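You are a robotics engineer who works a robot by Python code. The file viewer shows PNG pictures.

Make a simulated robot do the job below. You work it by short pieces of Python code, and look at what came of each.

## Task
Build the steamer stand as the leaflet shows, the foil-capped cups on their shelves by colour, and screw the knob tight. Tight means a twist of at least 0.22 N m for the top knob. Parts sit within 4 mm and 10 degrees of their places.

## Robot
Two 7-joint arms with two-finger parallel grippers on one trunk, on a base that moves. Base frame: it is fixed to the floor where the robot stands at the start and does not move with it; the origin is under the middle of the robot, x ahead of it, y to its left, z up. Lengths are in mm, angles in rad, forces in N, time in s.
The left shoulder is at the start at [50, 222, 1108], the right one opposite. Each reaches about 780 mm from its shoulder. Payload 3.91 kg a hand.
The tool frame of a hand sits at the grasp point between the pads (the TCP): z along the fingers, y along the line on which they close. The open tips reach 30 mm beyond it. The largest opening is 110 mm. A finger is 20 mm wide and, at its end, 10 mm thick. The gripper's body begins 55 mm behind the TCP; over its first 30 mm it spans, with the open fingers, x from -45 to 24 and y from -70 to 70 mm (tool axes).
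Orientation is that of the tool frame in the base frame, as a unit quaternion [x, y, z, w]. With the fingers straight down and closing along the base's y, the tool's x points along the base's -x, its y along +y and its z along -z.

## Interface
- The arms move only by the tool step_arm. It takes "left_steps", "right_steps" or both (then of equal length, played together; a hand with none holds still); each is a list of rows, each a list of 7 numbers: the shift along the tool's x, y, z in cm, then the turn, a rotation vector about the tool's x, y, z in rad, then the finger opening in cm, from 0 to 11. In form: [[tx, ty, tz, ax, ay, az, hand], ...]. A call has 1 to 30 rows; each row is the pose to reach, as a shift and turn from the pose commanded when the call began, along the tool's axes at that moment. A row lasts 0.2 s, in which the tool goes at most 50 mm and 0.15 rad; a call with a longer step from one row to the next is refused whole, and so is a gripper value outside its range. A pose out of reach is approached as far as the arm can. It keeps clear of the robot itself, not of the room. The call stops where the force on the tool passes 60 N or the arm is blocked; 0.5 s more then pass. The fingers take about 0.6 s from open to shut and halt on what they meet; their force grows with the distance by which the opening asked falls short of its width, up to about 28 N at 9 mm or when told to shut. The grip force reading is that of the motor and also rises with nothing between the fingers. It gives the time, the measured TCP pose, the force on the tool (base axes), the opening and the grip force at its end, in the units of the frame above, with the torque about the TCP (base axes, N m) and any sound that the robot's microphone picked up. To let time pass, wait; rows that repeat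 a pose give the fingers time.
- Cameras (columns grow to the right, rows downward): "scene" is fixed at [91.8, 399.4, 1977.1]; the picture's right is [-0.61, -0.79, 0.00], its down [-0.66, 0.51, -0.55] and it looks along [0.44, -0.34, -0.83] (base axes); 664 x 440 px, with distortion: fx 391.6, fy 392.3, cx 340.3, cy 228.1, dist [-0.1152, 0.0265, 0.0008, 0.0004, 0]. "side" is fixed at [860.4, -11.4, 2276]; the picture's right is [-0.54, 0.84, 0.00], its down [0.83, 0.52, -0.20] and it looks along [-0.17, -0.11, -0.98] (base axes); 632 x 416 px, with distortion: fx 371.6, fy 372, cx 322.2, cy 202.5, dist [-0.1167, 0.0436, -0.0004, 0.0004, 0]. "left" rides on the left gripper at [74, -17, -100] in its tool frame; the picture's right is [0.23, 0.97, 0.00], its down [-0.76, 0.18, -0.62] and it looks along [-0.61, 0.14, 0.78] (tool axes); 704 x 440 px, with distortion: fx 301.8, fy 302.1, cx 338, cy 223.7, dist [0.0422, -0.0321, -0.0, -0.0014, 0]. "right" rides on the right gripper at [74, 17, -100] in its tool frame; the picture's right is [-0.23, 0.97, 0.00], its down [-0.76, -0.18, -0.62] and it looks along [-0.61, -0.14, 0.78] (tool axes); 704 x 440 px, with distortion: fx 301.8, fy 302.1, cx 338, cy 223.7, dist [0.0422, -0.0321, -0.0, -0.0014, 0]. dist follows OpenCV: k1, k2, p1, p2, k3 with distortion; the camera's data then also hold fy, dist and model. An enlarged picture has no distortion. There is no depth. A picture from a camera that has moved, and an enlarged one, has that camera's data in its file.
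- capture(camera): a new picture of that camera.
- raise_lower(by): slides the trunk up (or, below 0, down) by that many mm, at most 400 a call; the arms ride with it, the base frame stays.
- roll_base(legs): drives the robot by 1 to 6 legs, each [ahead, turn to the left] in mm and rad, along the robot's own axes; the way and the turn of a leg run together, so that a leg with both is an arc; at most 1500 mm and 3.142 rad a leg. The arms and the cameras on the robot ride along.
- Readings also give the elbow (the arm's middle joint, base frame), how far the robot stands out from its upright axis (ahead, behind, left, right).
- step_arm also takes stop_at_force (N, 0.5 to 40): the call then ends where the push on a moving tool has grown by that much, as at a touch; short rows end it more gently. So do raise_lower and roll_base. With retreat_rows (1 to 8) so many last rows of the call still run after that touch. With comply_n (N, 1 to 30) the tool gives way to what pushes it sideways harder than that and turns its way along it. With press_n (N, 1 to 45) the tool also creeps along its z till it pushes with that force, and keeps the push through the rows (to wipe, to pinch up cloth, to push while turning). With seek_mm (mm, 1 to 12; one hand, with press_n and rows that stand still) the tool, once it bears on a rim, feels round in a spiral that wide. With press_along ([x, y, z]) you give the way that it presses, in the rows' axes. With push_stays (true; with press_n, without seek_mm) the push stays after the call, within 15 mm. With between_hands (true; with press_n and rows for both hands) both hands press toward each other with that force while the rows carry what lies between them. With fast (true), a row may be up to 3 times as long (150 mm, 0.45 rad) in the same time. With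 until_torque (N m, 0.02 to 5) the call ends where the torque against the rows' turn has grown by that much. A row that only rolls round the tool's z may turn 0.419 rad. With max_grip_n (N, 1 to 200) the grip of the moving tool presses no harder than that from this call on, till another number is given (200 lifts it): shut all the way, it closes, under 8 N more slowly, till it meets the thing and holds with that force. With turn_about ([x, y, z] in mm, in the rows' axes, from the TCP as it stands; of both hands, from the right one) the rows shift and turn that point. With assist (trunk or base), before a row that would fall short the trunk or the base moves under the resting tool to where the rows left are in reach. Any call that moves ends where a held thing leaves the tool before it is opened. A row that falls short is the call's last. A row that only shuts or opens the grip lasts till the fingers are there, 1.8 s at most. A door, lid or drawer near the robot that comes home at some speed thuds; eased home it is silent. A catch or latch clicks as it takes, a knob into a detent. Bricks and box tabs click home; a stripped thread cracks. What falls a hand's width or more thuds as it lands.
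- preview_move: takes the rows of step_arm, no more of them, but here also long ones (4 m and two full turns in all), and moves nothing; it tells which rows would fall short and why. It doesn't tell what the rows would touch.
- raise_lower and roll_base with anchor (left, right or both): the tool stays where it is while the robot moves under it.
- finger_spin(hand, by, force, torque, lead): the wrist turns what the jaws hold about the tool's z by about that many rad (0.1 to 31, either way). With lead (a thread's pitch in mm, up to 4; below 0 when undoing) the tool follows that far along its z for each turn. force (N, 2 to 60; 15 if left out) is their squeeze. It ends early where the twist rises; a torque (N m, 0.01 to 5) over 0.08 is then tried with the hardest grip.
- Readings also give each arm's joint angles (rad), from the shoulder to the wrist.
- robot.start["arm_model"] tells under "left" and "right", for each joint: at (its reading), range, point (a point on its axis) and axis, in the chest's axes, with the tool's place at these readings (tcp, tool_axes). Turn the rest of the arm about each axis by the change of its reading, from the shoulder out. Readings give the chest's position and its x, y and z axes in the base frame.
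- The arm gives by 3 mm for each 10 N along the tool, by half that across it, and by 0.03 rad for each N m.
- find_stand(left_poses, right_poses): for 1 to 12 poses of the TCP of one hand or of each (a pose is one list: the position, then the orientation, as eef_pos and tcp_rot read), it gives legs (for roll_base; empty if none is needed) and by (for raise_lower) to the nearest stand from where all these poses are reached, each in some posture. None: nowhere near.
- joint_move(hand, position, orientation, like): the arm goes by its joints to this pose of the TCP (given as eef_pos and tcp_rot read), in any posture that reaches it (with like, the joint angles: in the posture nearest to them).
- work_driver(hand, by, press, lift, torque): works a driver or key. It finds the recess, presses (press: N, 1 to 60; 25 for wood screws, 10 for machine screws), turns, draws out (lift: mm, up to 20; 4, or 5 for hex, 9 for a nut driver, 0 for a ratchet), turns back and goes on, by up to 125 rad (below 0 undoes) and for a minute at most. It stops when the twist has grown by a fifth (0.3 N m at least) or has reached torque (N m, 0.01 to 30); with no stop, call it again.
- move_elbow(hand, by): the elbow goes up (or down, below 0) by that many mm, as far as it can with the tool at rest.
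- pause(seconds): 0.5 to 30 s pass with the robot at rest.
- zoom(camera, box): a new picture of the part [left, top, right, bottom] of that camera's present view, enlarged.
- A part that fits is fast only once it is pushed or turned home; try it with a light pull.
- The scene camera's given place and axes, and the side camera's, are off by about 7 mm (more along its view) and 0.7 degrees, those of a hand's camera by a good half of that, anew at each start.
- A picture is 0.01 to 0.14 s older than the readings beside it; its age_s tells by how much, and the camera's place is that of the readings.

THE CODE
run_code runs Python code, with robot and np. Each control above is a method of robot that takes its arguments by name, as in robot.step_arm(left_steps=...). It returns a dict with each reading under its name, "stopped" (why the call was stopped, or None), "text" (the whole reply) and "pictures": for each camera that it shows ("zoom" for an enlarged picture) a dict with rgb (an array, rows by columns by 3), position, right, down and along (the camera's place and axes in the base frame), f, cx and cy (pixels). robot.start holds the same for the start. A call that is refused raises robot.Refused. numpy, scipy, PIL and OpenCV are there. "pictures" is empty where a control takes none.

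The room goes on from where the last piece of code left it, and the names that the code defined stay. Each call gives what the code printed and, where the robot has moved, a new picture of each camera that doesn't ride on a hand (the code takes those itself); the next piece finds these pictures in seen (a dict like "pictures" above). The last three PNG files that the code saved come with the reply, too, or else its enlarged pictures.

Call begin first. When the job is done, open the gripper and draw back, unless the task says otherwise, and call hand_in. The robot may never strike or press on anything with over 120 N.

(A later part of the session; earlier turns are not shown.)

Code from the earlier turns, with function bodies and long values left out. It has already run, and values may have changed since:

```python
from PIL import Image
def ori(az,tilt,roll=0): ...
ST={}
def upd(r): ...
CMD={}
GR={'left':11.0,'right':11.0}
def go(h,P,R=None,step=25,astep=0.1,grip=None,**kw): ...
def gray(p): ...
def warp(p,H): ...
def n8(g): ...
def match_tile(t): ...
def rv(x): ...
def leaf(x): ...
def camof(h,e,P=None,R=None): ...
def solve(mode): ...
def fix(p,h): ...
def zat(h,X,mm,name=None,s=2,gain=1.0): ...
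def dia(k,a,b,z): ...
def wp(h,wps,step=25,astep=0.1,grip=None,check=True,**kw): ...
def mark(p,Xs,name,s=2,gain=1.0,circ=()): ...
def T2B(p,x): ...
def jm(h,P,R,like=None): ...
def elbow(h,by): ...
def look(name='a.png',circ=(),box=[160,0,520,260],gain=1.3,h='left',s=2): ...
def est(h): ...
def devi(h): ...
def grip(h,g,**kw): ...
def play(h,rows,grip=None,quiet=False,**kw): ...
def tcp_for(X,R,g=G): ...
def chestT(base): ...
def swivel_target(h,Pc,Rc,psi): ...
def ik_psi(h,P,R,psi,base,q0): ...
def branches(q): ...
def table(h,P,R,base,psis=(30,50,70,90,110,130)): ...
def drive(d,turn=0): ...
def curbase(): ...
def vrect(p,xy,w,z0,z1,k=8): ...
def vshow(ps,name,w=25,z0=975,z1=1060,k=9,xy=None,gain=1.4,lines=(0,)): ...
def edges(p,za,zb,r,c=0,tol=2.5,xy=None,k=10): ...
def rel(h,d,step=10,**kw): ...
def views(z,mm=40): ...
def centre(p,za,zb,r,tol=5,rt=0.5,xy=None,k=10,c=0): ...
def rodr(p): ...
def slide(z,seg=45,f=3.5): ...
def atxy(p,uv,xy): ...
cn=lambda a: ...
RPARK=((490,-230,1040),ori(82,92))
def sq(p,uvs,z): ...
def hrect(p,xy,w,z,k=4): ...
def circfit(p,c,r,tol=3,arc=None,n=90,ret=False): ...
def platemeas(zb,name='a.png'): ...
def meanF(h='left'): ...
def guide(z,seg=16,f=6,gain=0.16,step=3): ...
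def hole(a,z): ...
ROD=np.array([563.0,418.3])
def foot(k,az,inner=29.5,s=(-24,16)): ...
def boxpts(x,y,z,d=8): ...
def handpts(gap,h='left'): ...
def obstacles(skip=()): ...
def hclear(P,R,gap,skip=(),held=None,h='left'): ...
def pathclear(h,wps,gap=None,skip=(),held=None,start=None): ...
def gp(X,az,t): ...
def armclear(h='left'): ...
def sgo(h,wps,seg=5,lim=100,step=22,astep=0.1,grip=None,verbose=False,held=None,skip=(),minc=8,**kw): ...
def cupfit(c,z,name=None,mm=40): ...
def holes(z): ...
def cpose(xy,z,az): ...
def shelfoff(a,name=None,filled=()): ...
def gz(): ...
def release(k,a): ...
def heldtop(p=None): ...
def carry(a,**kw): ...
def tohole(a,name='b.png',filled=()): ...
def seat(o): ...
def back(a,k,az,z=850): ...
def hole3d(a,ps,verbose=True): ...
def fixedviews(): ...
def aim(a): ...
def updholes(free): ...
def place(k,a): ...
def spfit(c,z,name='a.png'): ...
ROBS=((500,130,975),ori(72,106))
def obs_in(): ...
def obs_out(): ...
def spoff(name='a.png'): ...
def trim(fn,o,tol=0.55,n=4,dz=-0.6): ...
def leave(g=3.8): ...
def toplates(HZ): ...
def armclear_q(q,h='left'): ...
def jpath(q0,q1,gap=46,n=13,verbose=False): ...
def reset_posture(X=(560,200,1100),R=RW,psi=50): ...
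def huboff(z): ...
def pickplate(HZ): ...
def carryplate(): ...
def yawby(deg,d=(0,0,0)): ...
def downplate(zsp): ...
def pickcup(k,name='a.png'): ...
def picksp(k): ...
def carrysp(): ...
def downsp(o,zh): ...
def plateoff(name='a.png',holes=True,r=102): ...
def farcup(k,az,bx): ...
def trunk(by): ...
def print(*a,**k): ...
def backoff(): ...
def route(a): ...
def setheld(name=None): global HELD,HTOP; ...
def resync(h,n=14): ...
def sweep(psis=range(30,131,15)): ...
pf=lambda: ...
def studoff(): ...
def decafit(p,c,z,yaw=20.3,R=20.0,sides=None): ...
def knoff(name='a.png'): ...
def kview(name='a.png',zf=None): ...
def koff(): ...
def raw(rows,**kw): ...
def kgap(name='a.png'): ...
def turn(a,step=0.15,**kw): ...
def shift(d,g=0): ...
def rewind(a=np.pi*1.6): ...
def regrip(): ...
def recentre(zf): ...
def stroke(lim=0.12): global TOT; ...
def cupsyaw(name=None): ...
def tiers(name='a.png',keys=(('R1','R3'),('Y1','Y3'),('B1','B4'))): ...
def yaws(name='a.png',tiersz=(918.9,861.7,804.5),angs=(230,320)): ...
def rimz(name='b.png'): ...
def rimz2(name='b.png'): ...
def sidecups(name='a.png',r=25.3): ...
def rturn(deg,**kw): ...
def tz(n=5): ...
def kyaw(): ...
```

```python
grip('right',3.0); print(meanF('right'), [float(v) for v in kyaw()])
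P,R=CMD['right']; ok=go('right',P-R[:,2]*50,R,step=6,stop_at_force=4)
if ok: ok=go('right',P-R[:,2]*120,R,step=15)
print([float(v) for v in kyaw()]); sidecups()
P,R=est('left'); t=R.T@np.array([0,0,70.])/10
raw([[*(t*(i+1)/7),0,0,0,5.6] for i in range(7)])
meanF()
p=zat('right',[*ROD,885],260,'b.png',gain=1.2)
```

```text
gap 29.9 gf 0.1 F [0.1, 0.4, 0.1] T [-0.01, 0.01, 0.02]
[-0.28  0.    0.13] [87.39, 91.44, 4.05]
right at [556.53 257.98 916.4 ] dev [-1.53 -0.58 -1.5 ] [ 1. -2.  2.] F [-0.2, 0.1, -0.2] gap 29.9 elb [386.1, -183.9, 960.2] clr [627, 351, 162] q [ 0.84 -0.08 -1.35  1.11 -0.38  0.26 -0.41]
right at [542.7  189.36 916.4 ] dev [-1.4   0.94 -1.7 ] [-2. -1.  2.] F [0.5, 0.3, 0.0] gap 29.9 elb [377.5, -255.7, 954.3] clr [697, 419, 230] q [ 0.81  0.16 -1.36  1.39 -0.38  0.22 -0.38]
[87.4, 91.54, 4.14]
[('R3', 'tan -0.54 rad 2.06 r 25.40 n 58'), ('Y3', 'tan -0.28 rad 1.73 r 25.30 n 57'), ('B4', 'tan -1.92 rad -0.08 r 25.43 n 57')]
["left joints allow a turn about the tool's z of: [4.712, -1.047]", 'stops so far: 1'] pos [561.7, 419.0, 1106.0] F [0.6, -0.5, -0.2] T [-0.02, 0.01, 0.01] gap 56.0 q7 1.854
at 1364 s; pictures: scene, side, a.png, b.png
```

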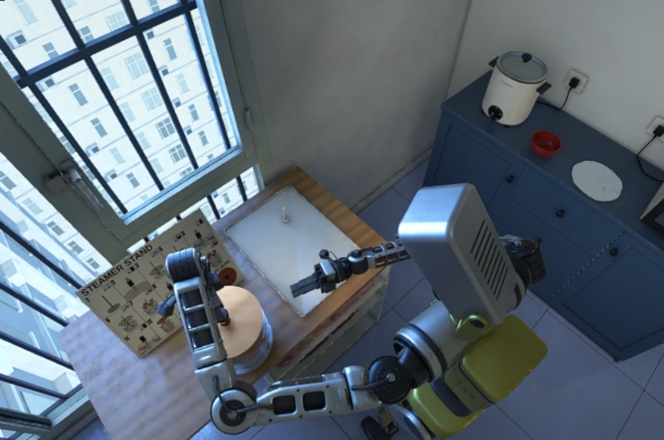

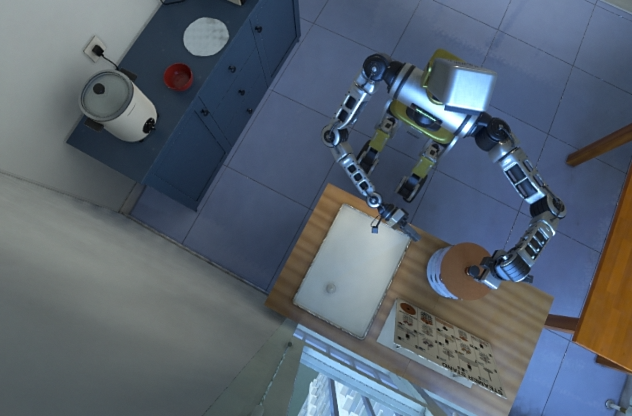

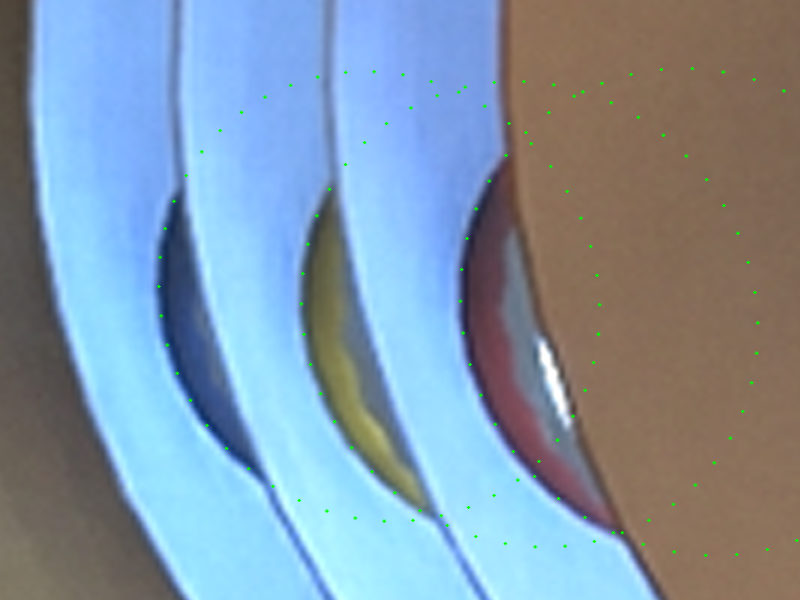

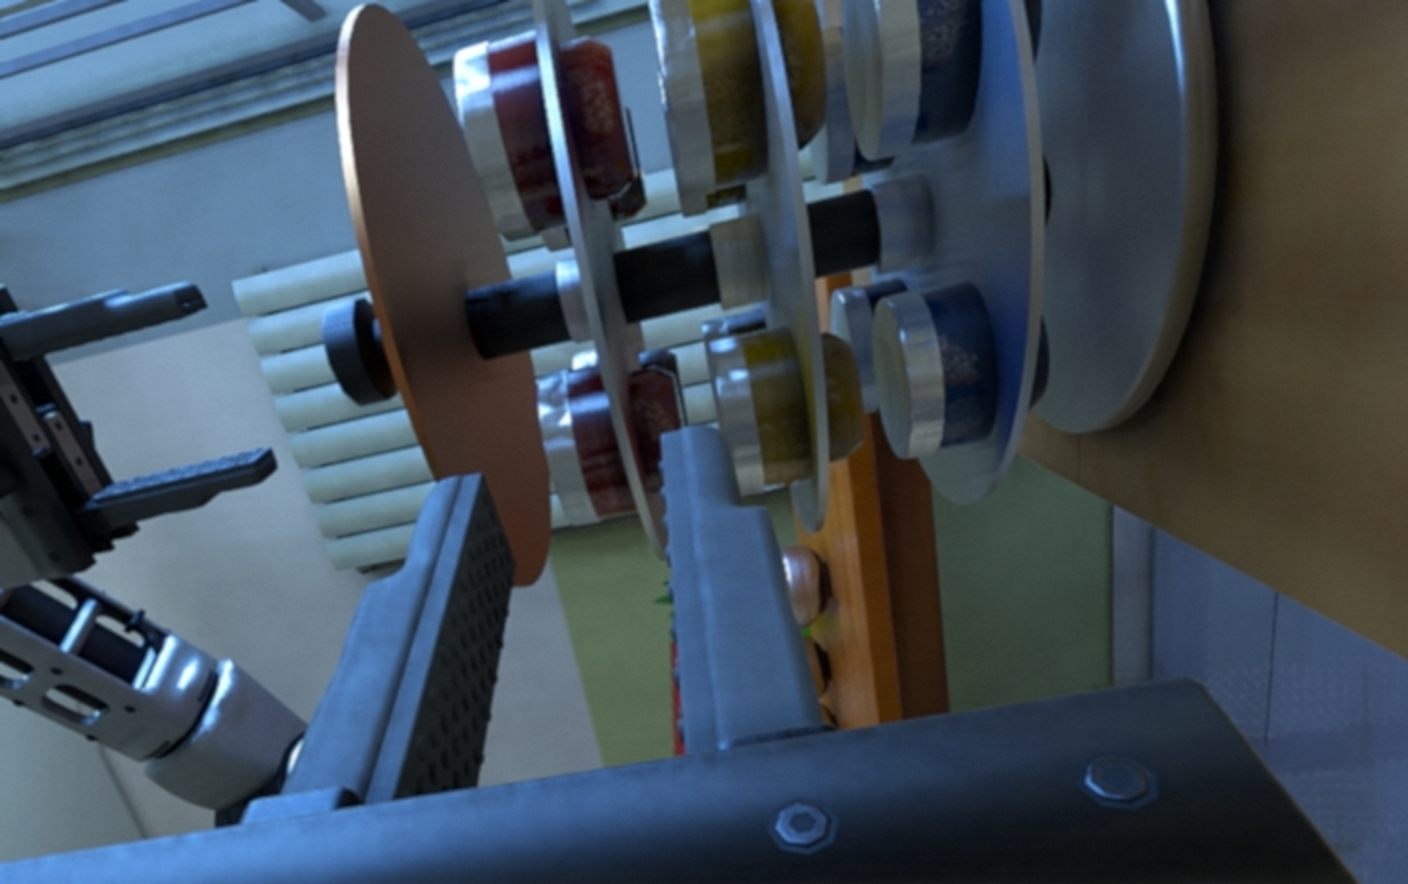

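```python
P,R=est('left'); az=np.degrees(np.arctan2(R[1,0],R[0,0])); CMD['left']=(P.copy(),ori(az,0)); GR['left']=5.6
ok=sgo('left',[((P[0]-40,P[1],1150),ori(az,0)),((430,400,1150),ori(40,15))],lim=100,grip=9.0); print(ok)
ok=sgo('right',[((500,110,900),ROBS[1])],lim=60,grip=11.0); print(ok); meanF()
p=zat('right',[*ROD,890],290); im,e=vrect(p,ROD,135,740,1040,3); Image.fromarray(np.clip(im*1.25,0,255).astype('uint8')).save('a.png'); print(p['position'])
pd=zat('side',[*ROD,950],150,'b.png',gain=1.3)
print('knob',decafit(pd,ROD,1023.7,yaw=91.4)); print('lid',circfit(pd,[*ROD,975.2],102))
ps=zat('scene',[*ROD,950],180,'c.png')
```

```text
left at [ 430.  400. 1150.] dev [ 1.4 -0.5 -0.7] [ 4. -1. -6.] F [0.8, 0.4, 0.5] gap 90.2 elb [193.0, 517.6, 1184.9] clr [411, 357, 189] q [ 2.67  1.52 -2.02  2.13 -1.45  2.02  1.28]
  hand clr (59.2, 'finger', 'knob') arm clr (298, 'knob')
True
right at [500. 110. 900.] dev [-2.2 -0.8  0.5] [-0. -0.  5.] F [0.5, -0.8, -0.4] gap 109.4 elb [216.5, -239.8, 868.6] clr [745, 497, 315] q [ 0.13  0.1  -0.69  1.53 -0.94  0.65 -1.96]
  hand clr (43.5, 'wrist', 'table') arm clr (101, 'table')
True
[485.38 -10.63 942.41]
knob (array([563.  , 418.38]), np.float64(92.45972459614745), 28, np.float64(0.13905832674622676))
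lid (array([563.3 , 417.56]), np.float64(102.04), 89)
at 1373 s; pictures: scene, side, a.png, b.png, c.png
```

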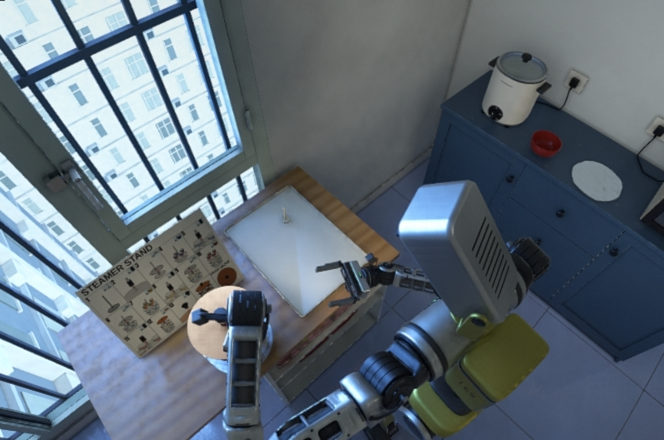

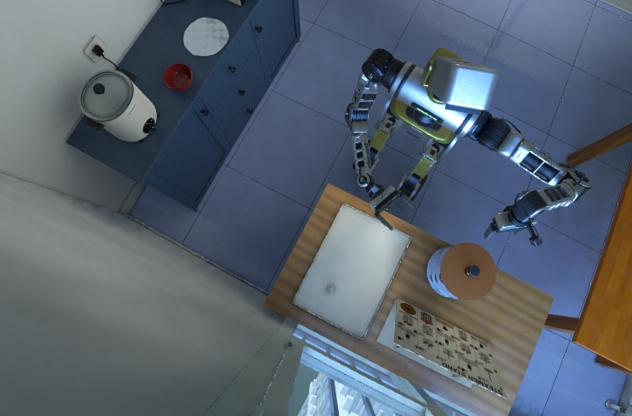

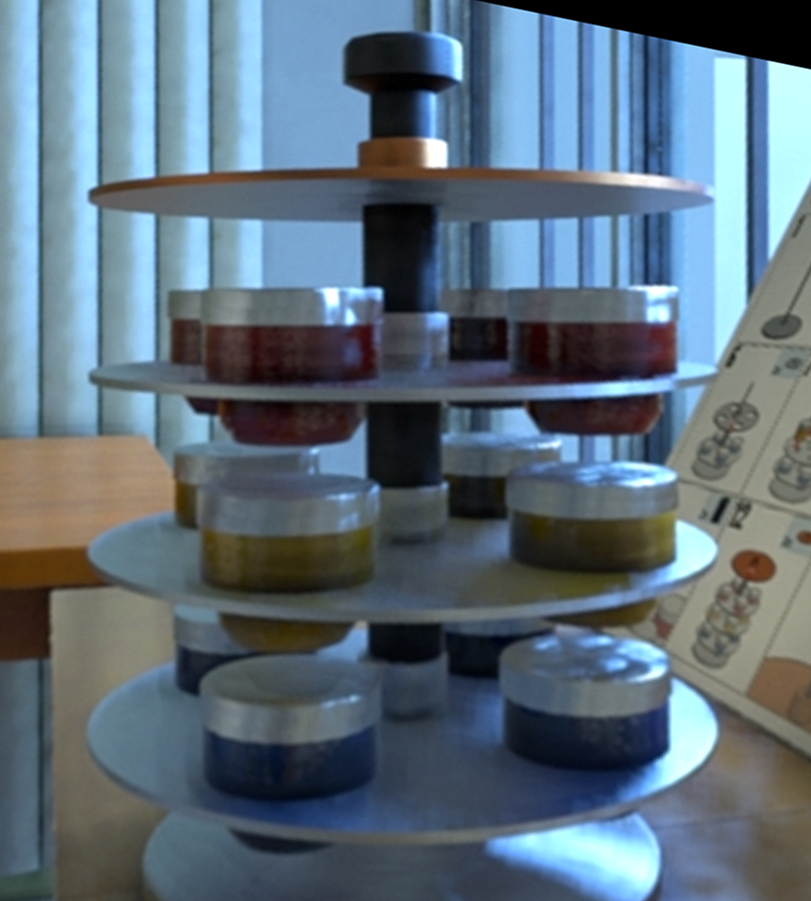

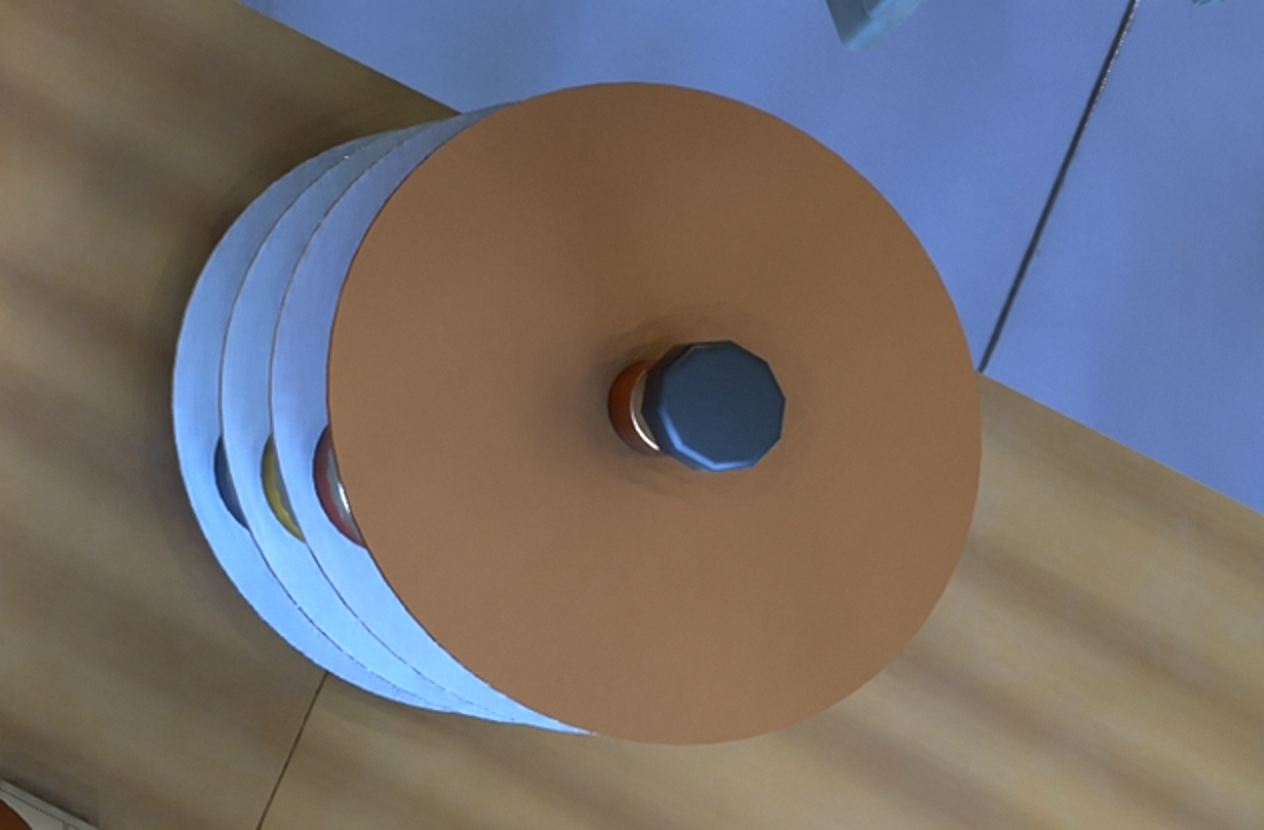

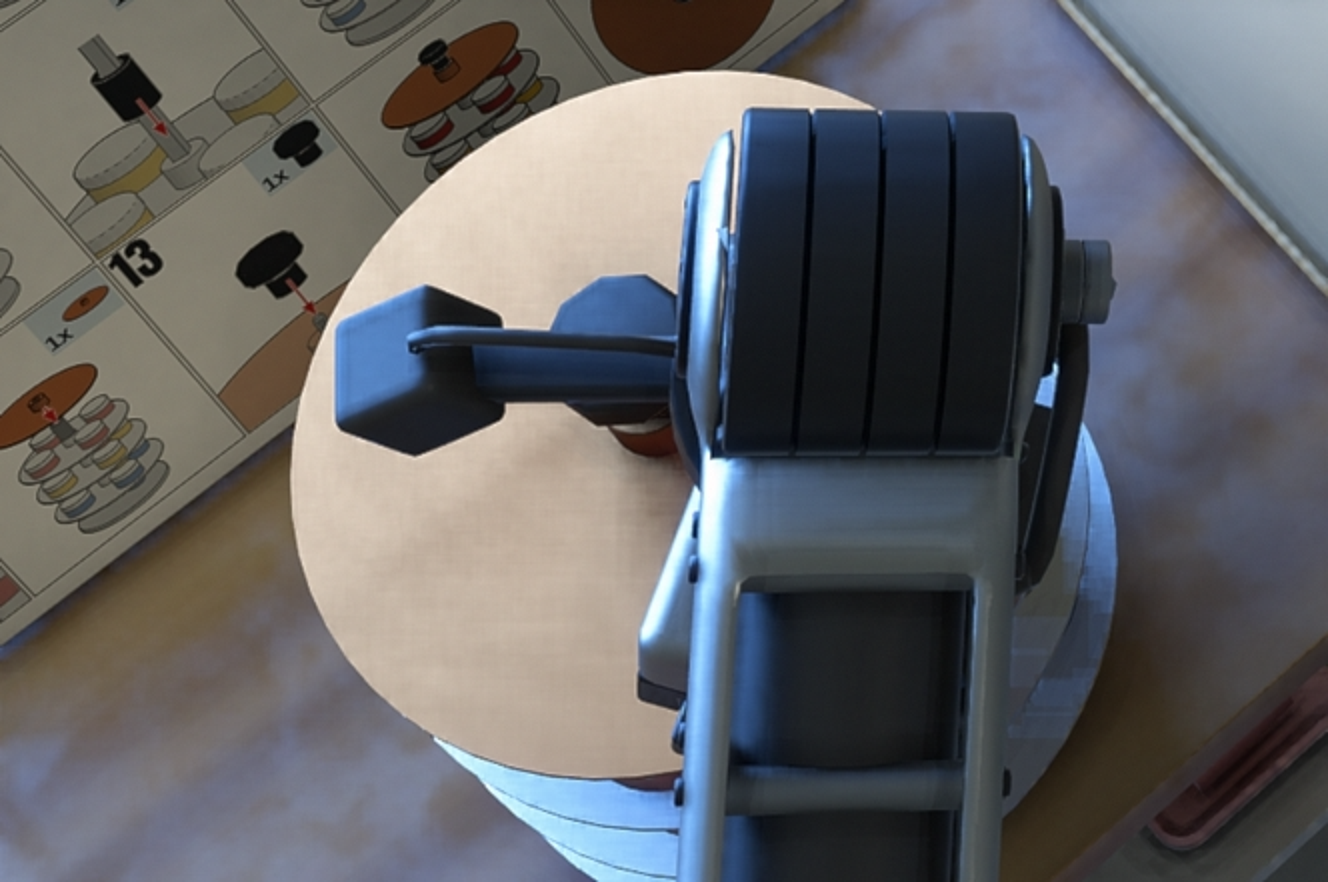

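```python
def sideyaw(n=3):
    return [round(float(decafit(zat('side',[*ROD,1020],20),ROD,1023.7,yaw=91.4)[1]),2) for i in range(n)]
print(sideyaw())
ok=sgo('right',[((500,90,960),ROBS[1]),((500,-60,1010),ori(76,100)),RPARK],lim=60); print(ok)
upd(robot.pause(seconds=30)); print(sideyaw()); sidecups()
pd=zat('side',[650,300,850],420,'b.png',gain=1.1)
print(ST['left_finger_gap'],ST['right_finger_gap'],ST['left_mean force'],ST['right_mean force'],ST['left_eef_pos'],ST['right_eef_pos'])
```

```text
[92.14, 92.4, 91.58]
right at [ 490. -230. 1040.] dev [ 0.2 -0.6 -1.3] [0. 1. 3.] F [-0.4, -0.3, 0.1] gap 109.4 elb [183.7, -483.0, 1022.6] clr [770, 841, 652] q [ 0.04  1.08 -0.11  1.86 -0.48  1.14 -1.51]
  hand clr (52.1, 'wrist', 'table') arm clr (176, 'table')
True
[91.88, 92.44, 91.66]
[('R3', 'tan -0.55 rad 2.05 r 25.42 n 59'), ('Y3', 'tan -0.30 rad 1.75 r 25.29 n 57'), ('B4', 'tan -1.92 rad -0.08 r 25.43 n 57')]
90.2 109.4 [0.01, 0.02, -0.06] [0.03, 0.0, 0.02] [431.4, 401.4, 1147.1] [490.4, -230.5, 1038.9]
at 1409 s; pictures: scene, side, a.png, b.png
```

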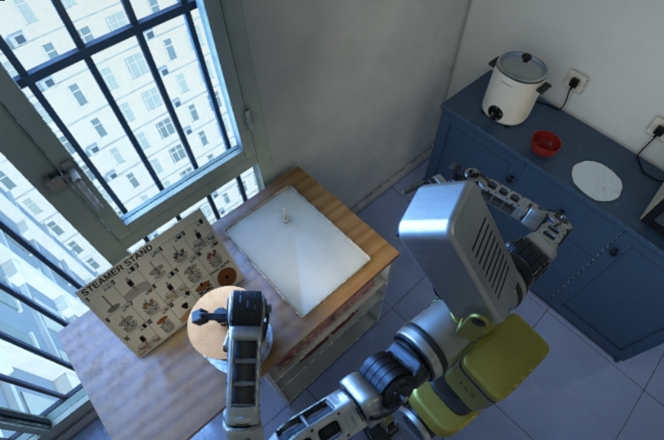

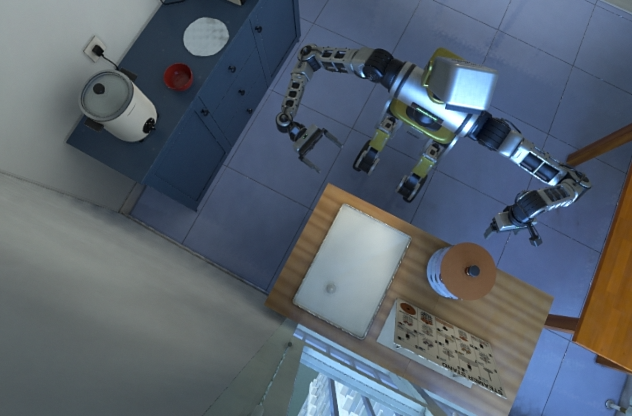

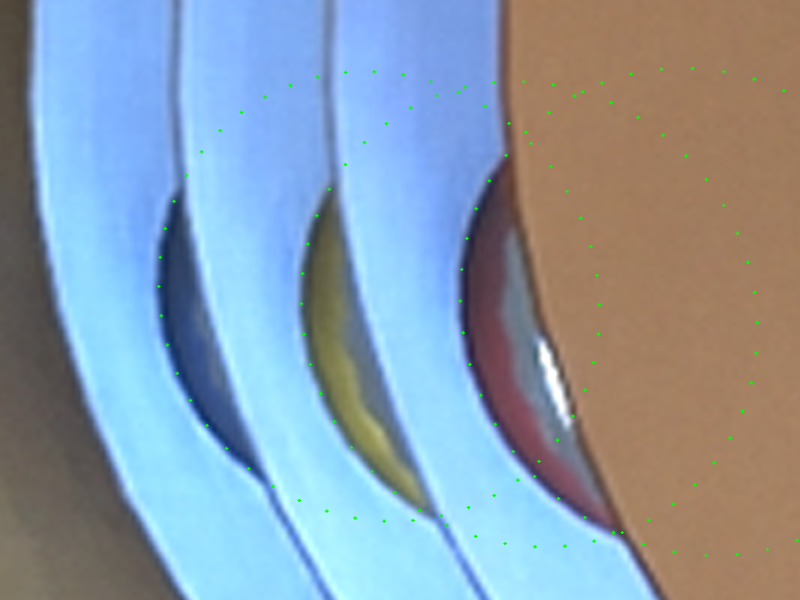

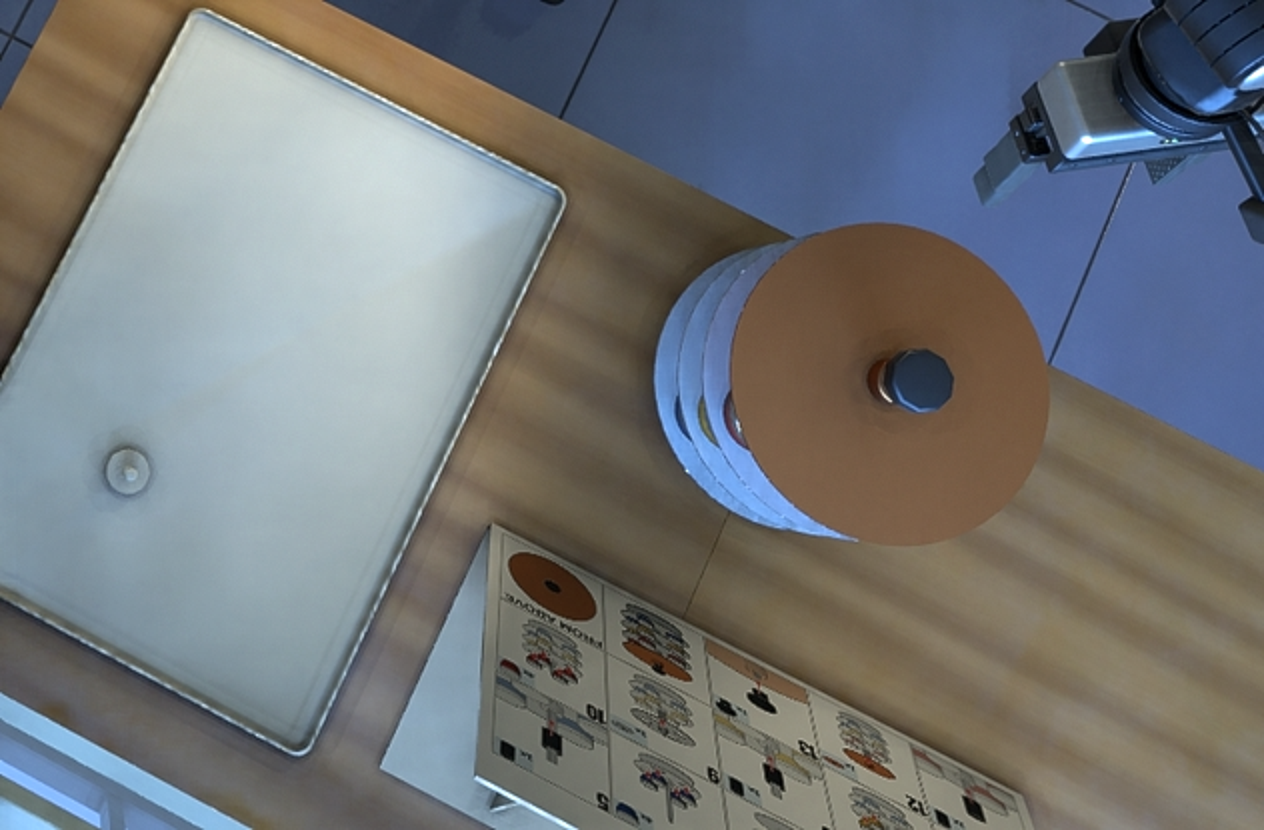

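Request:
hand_in()

```text
Handed in.
```

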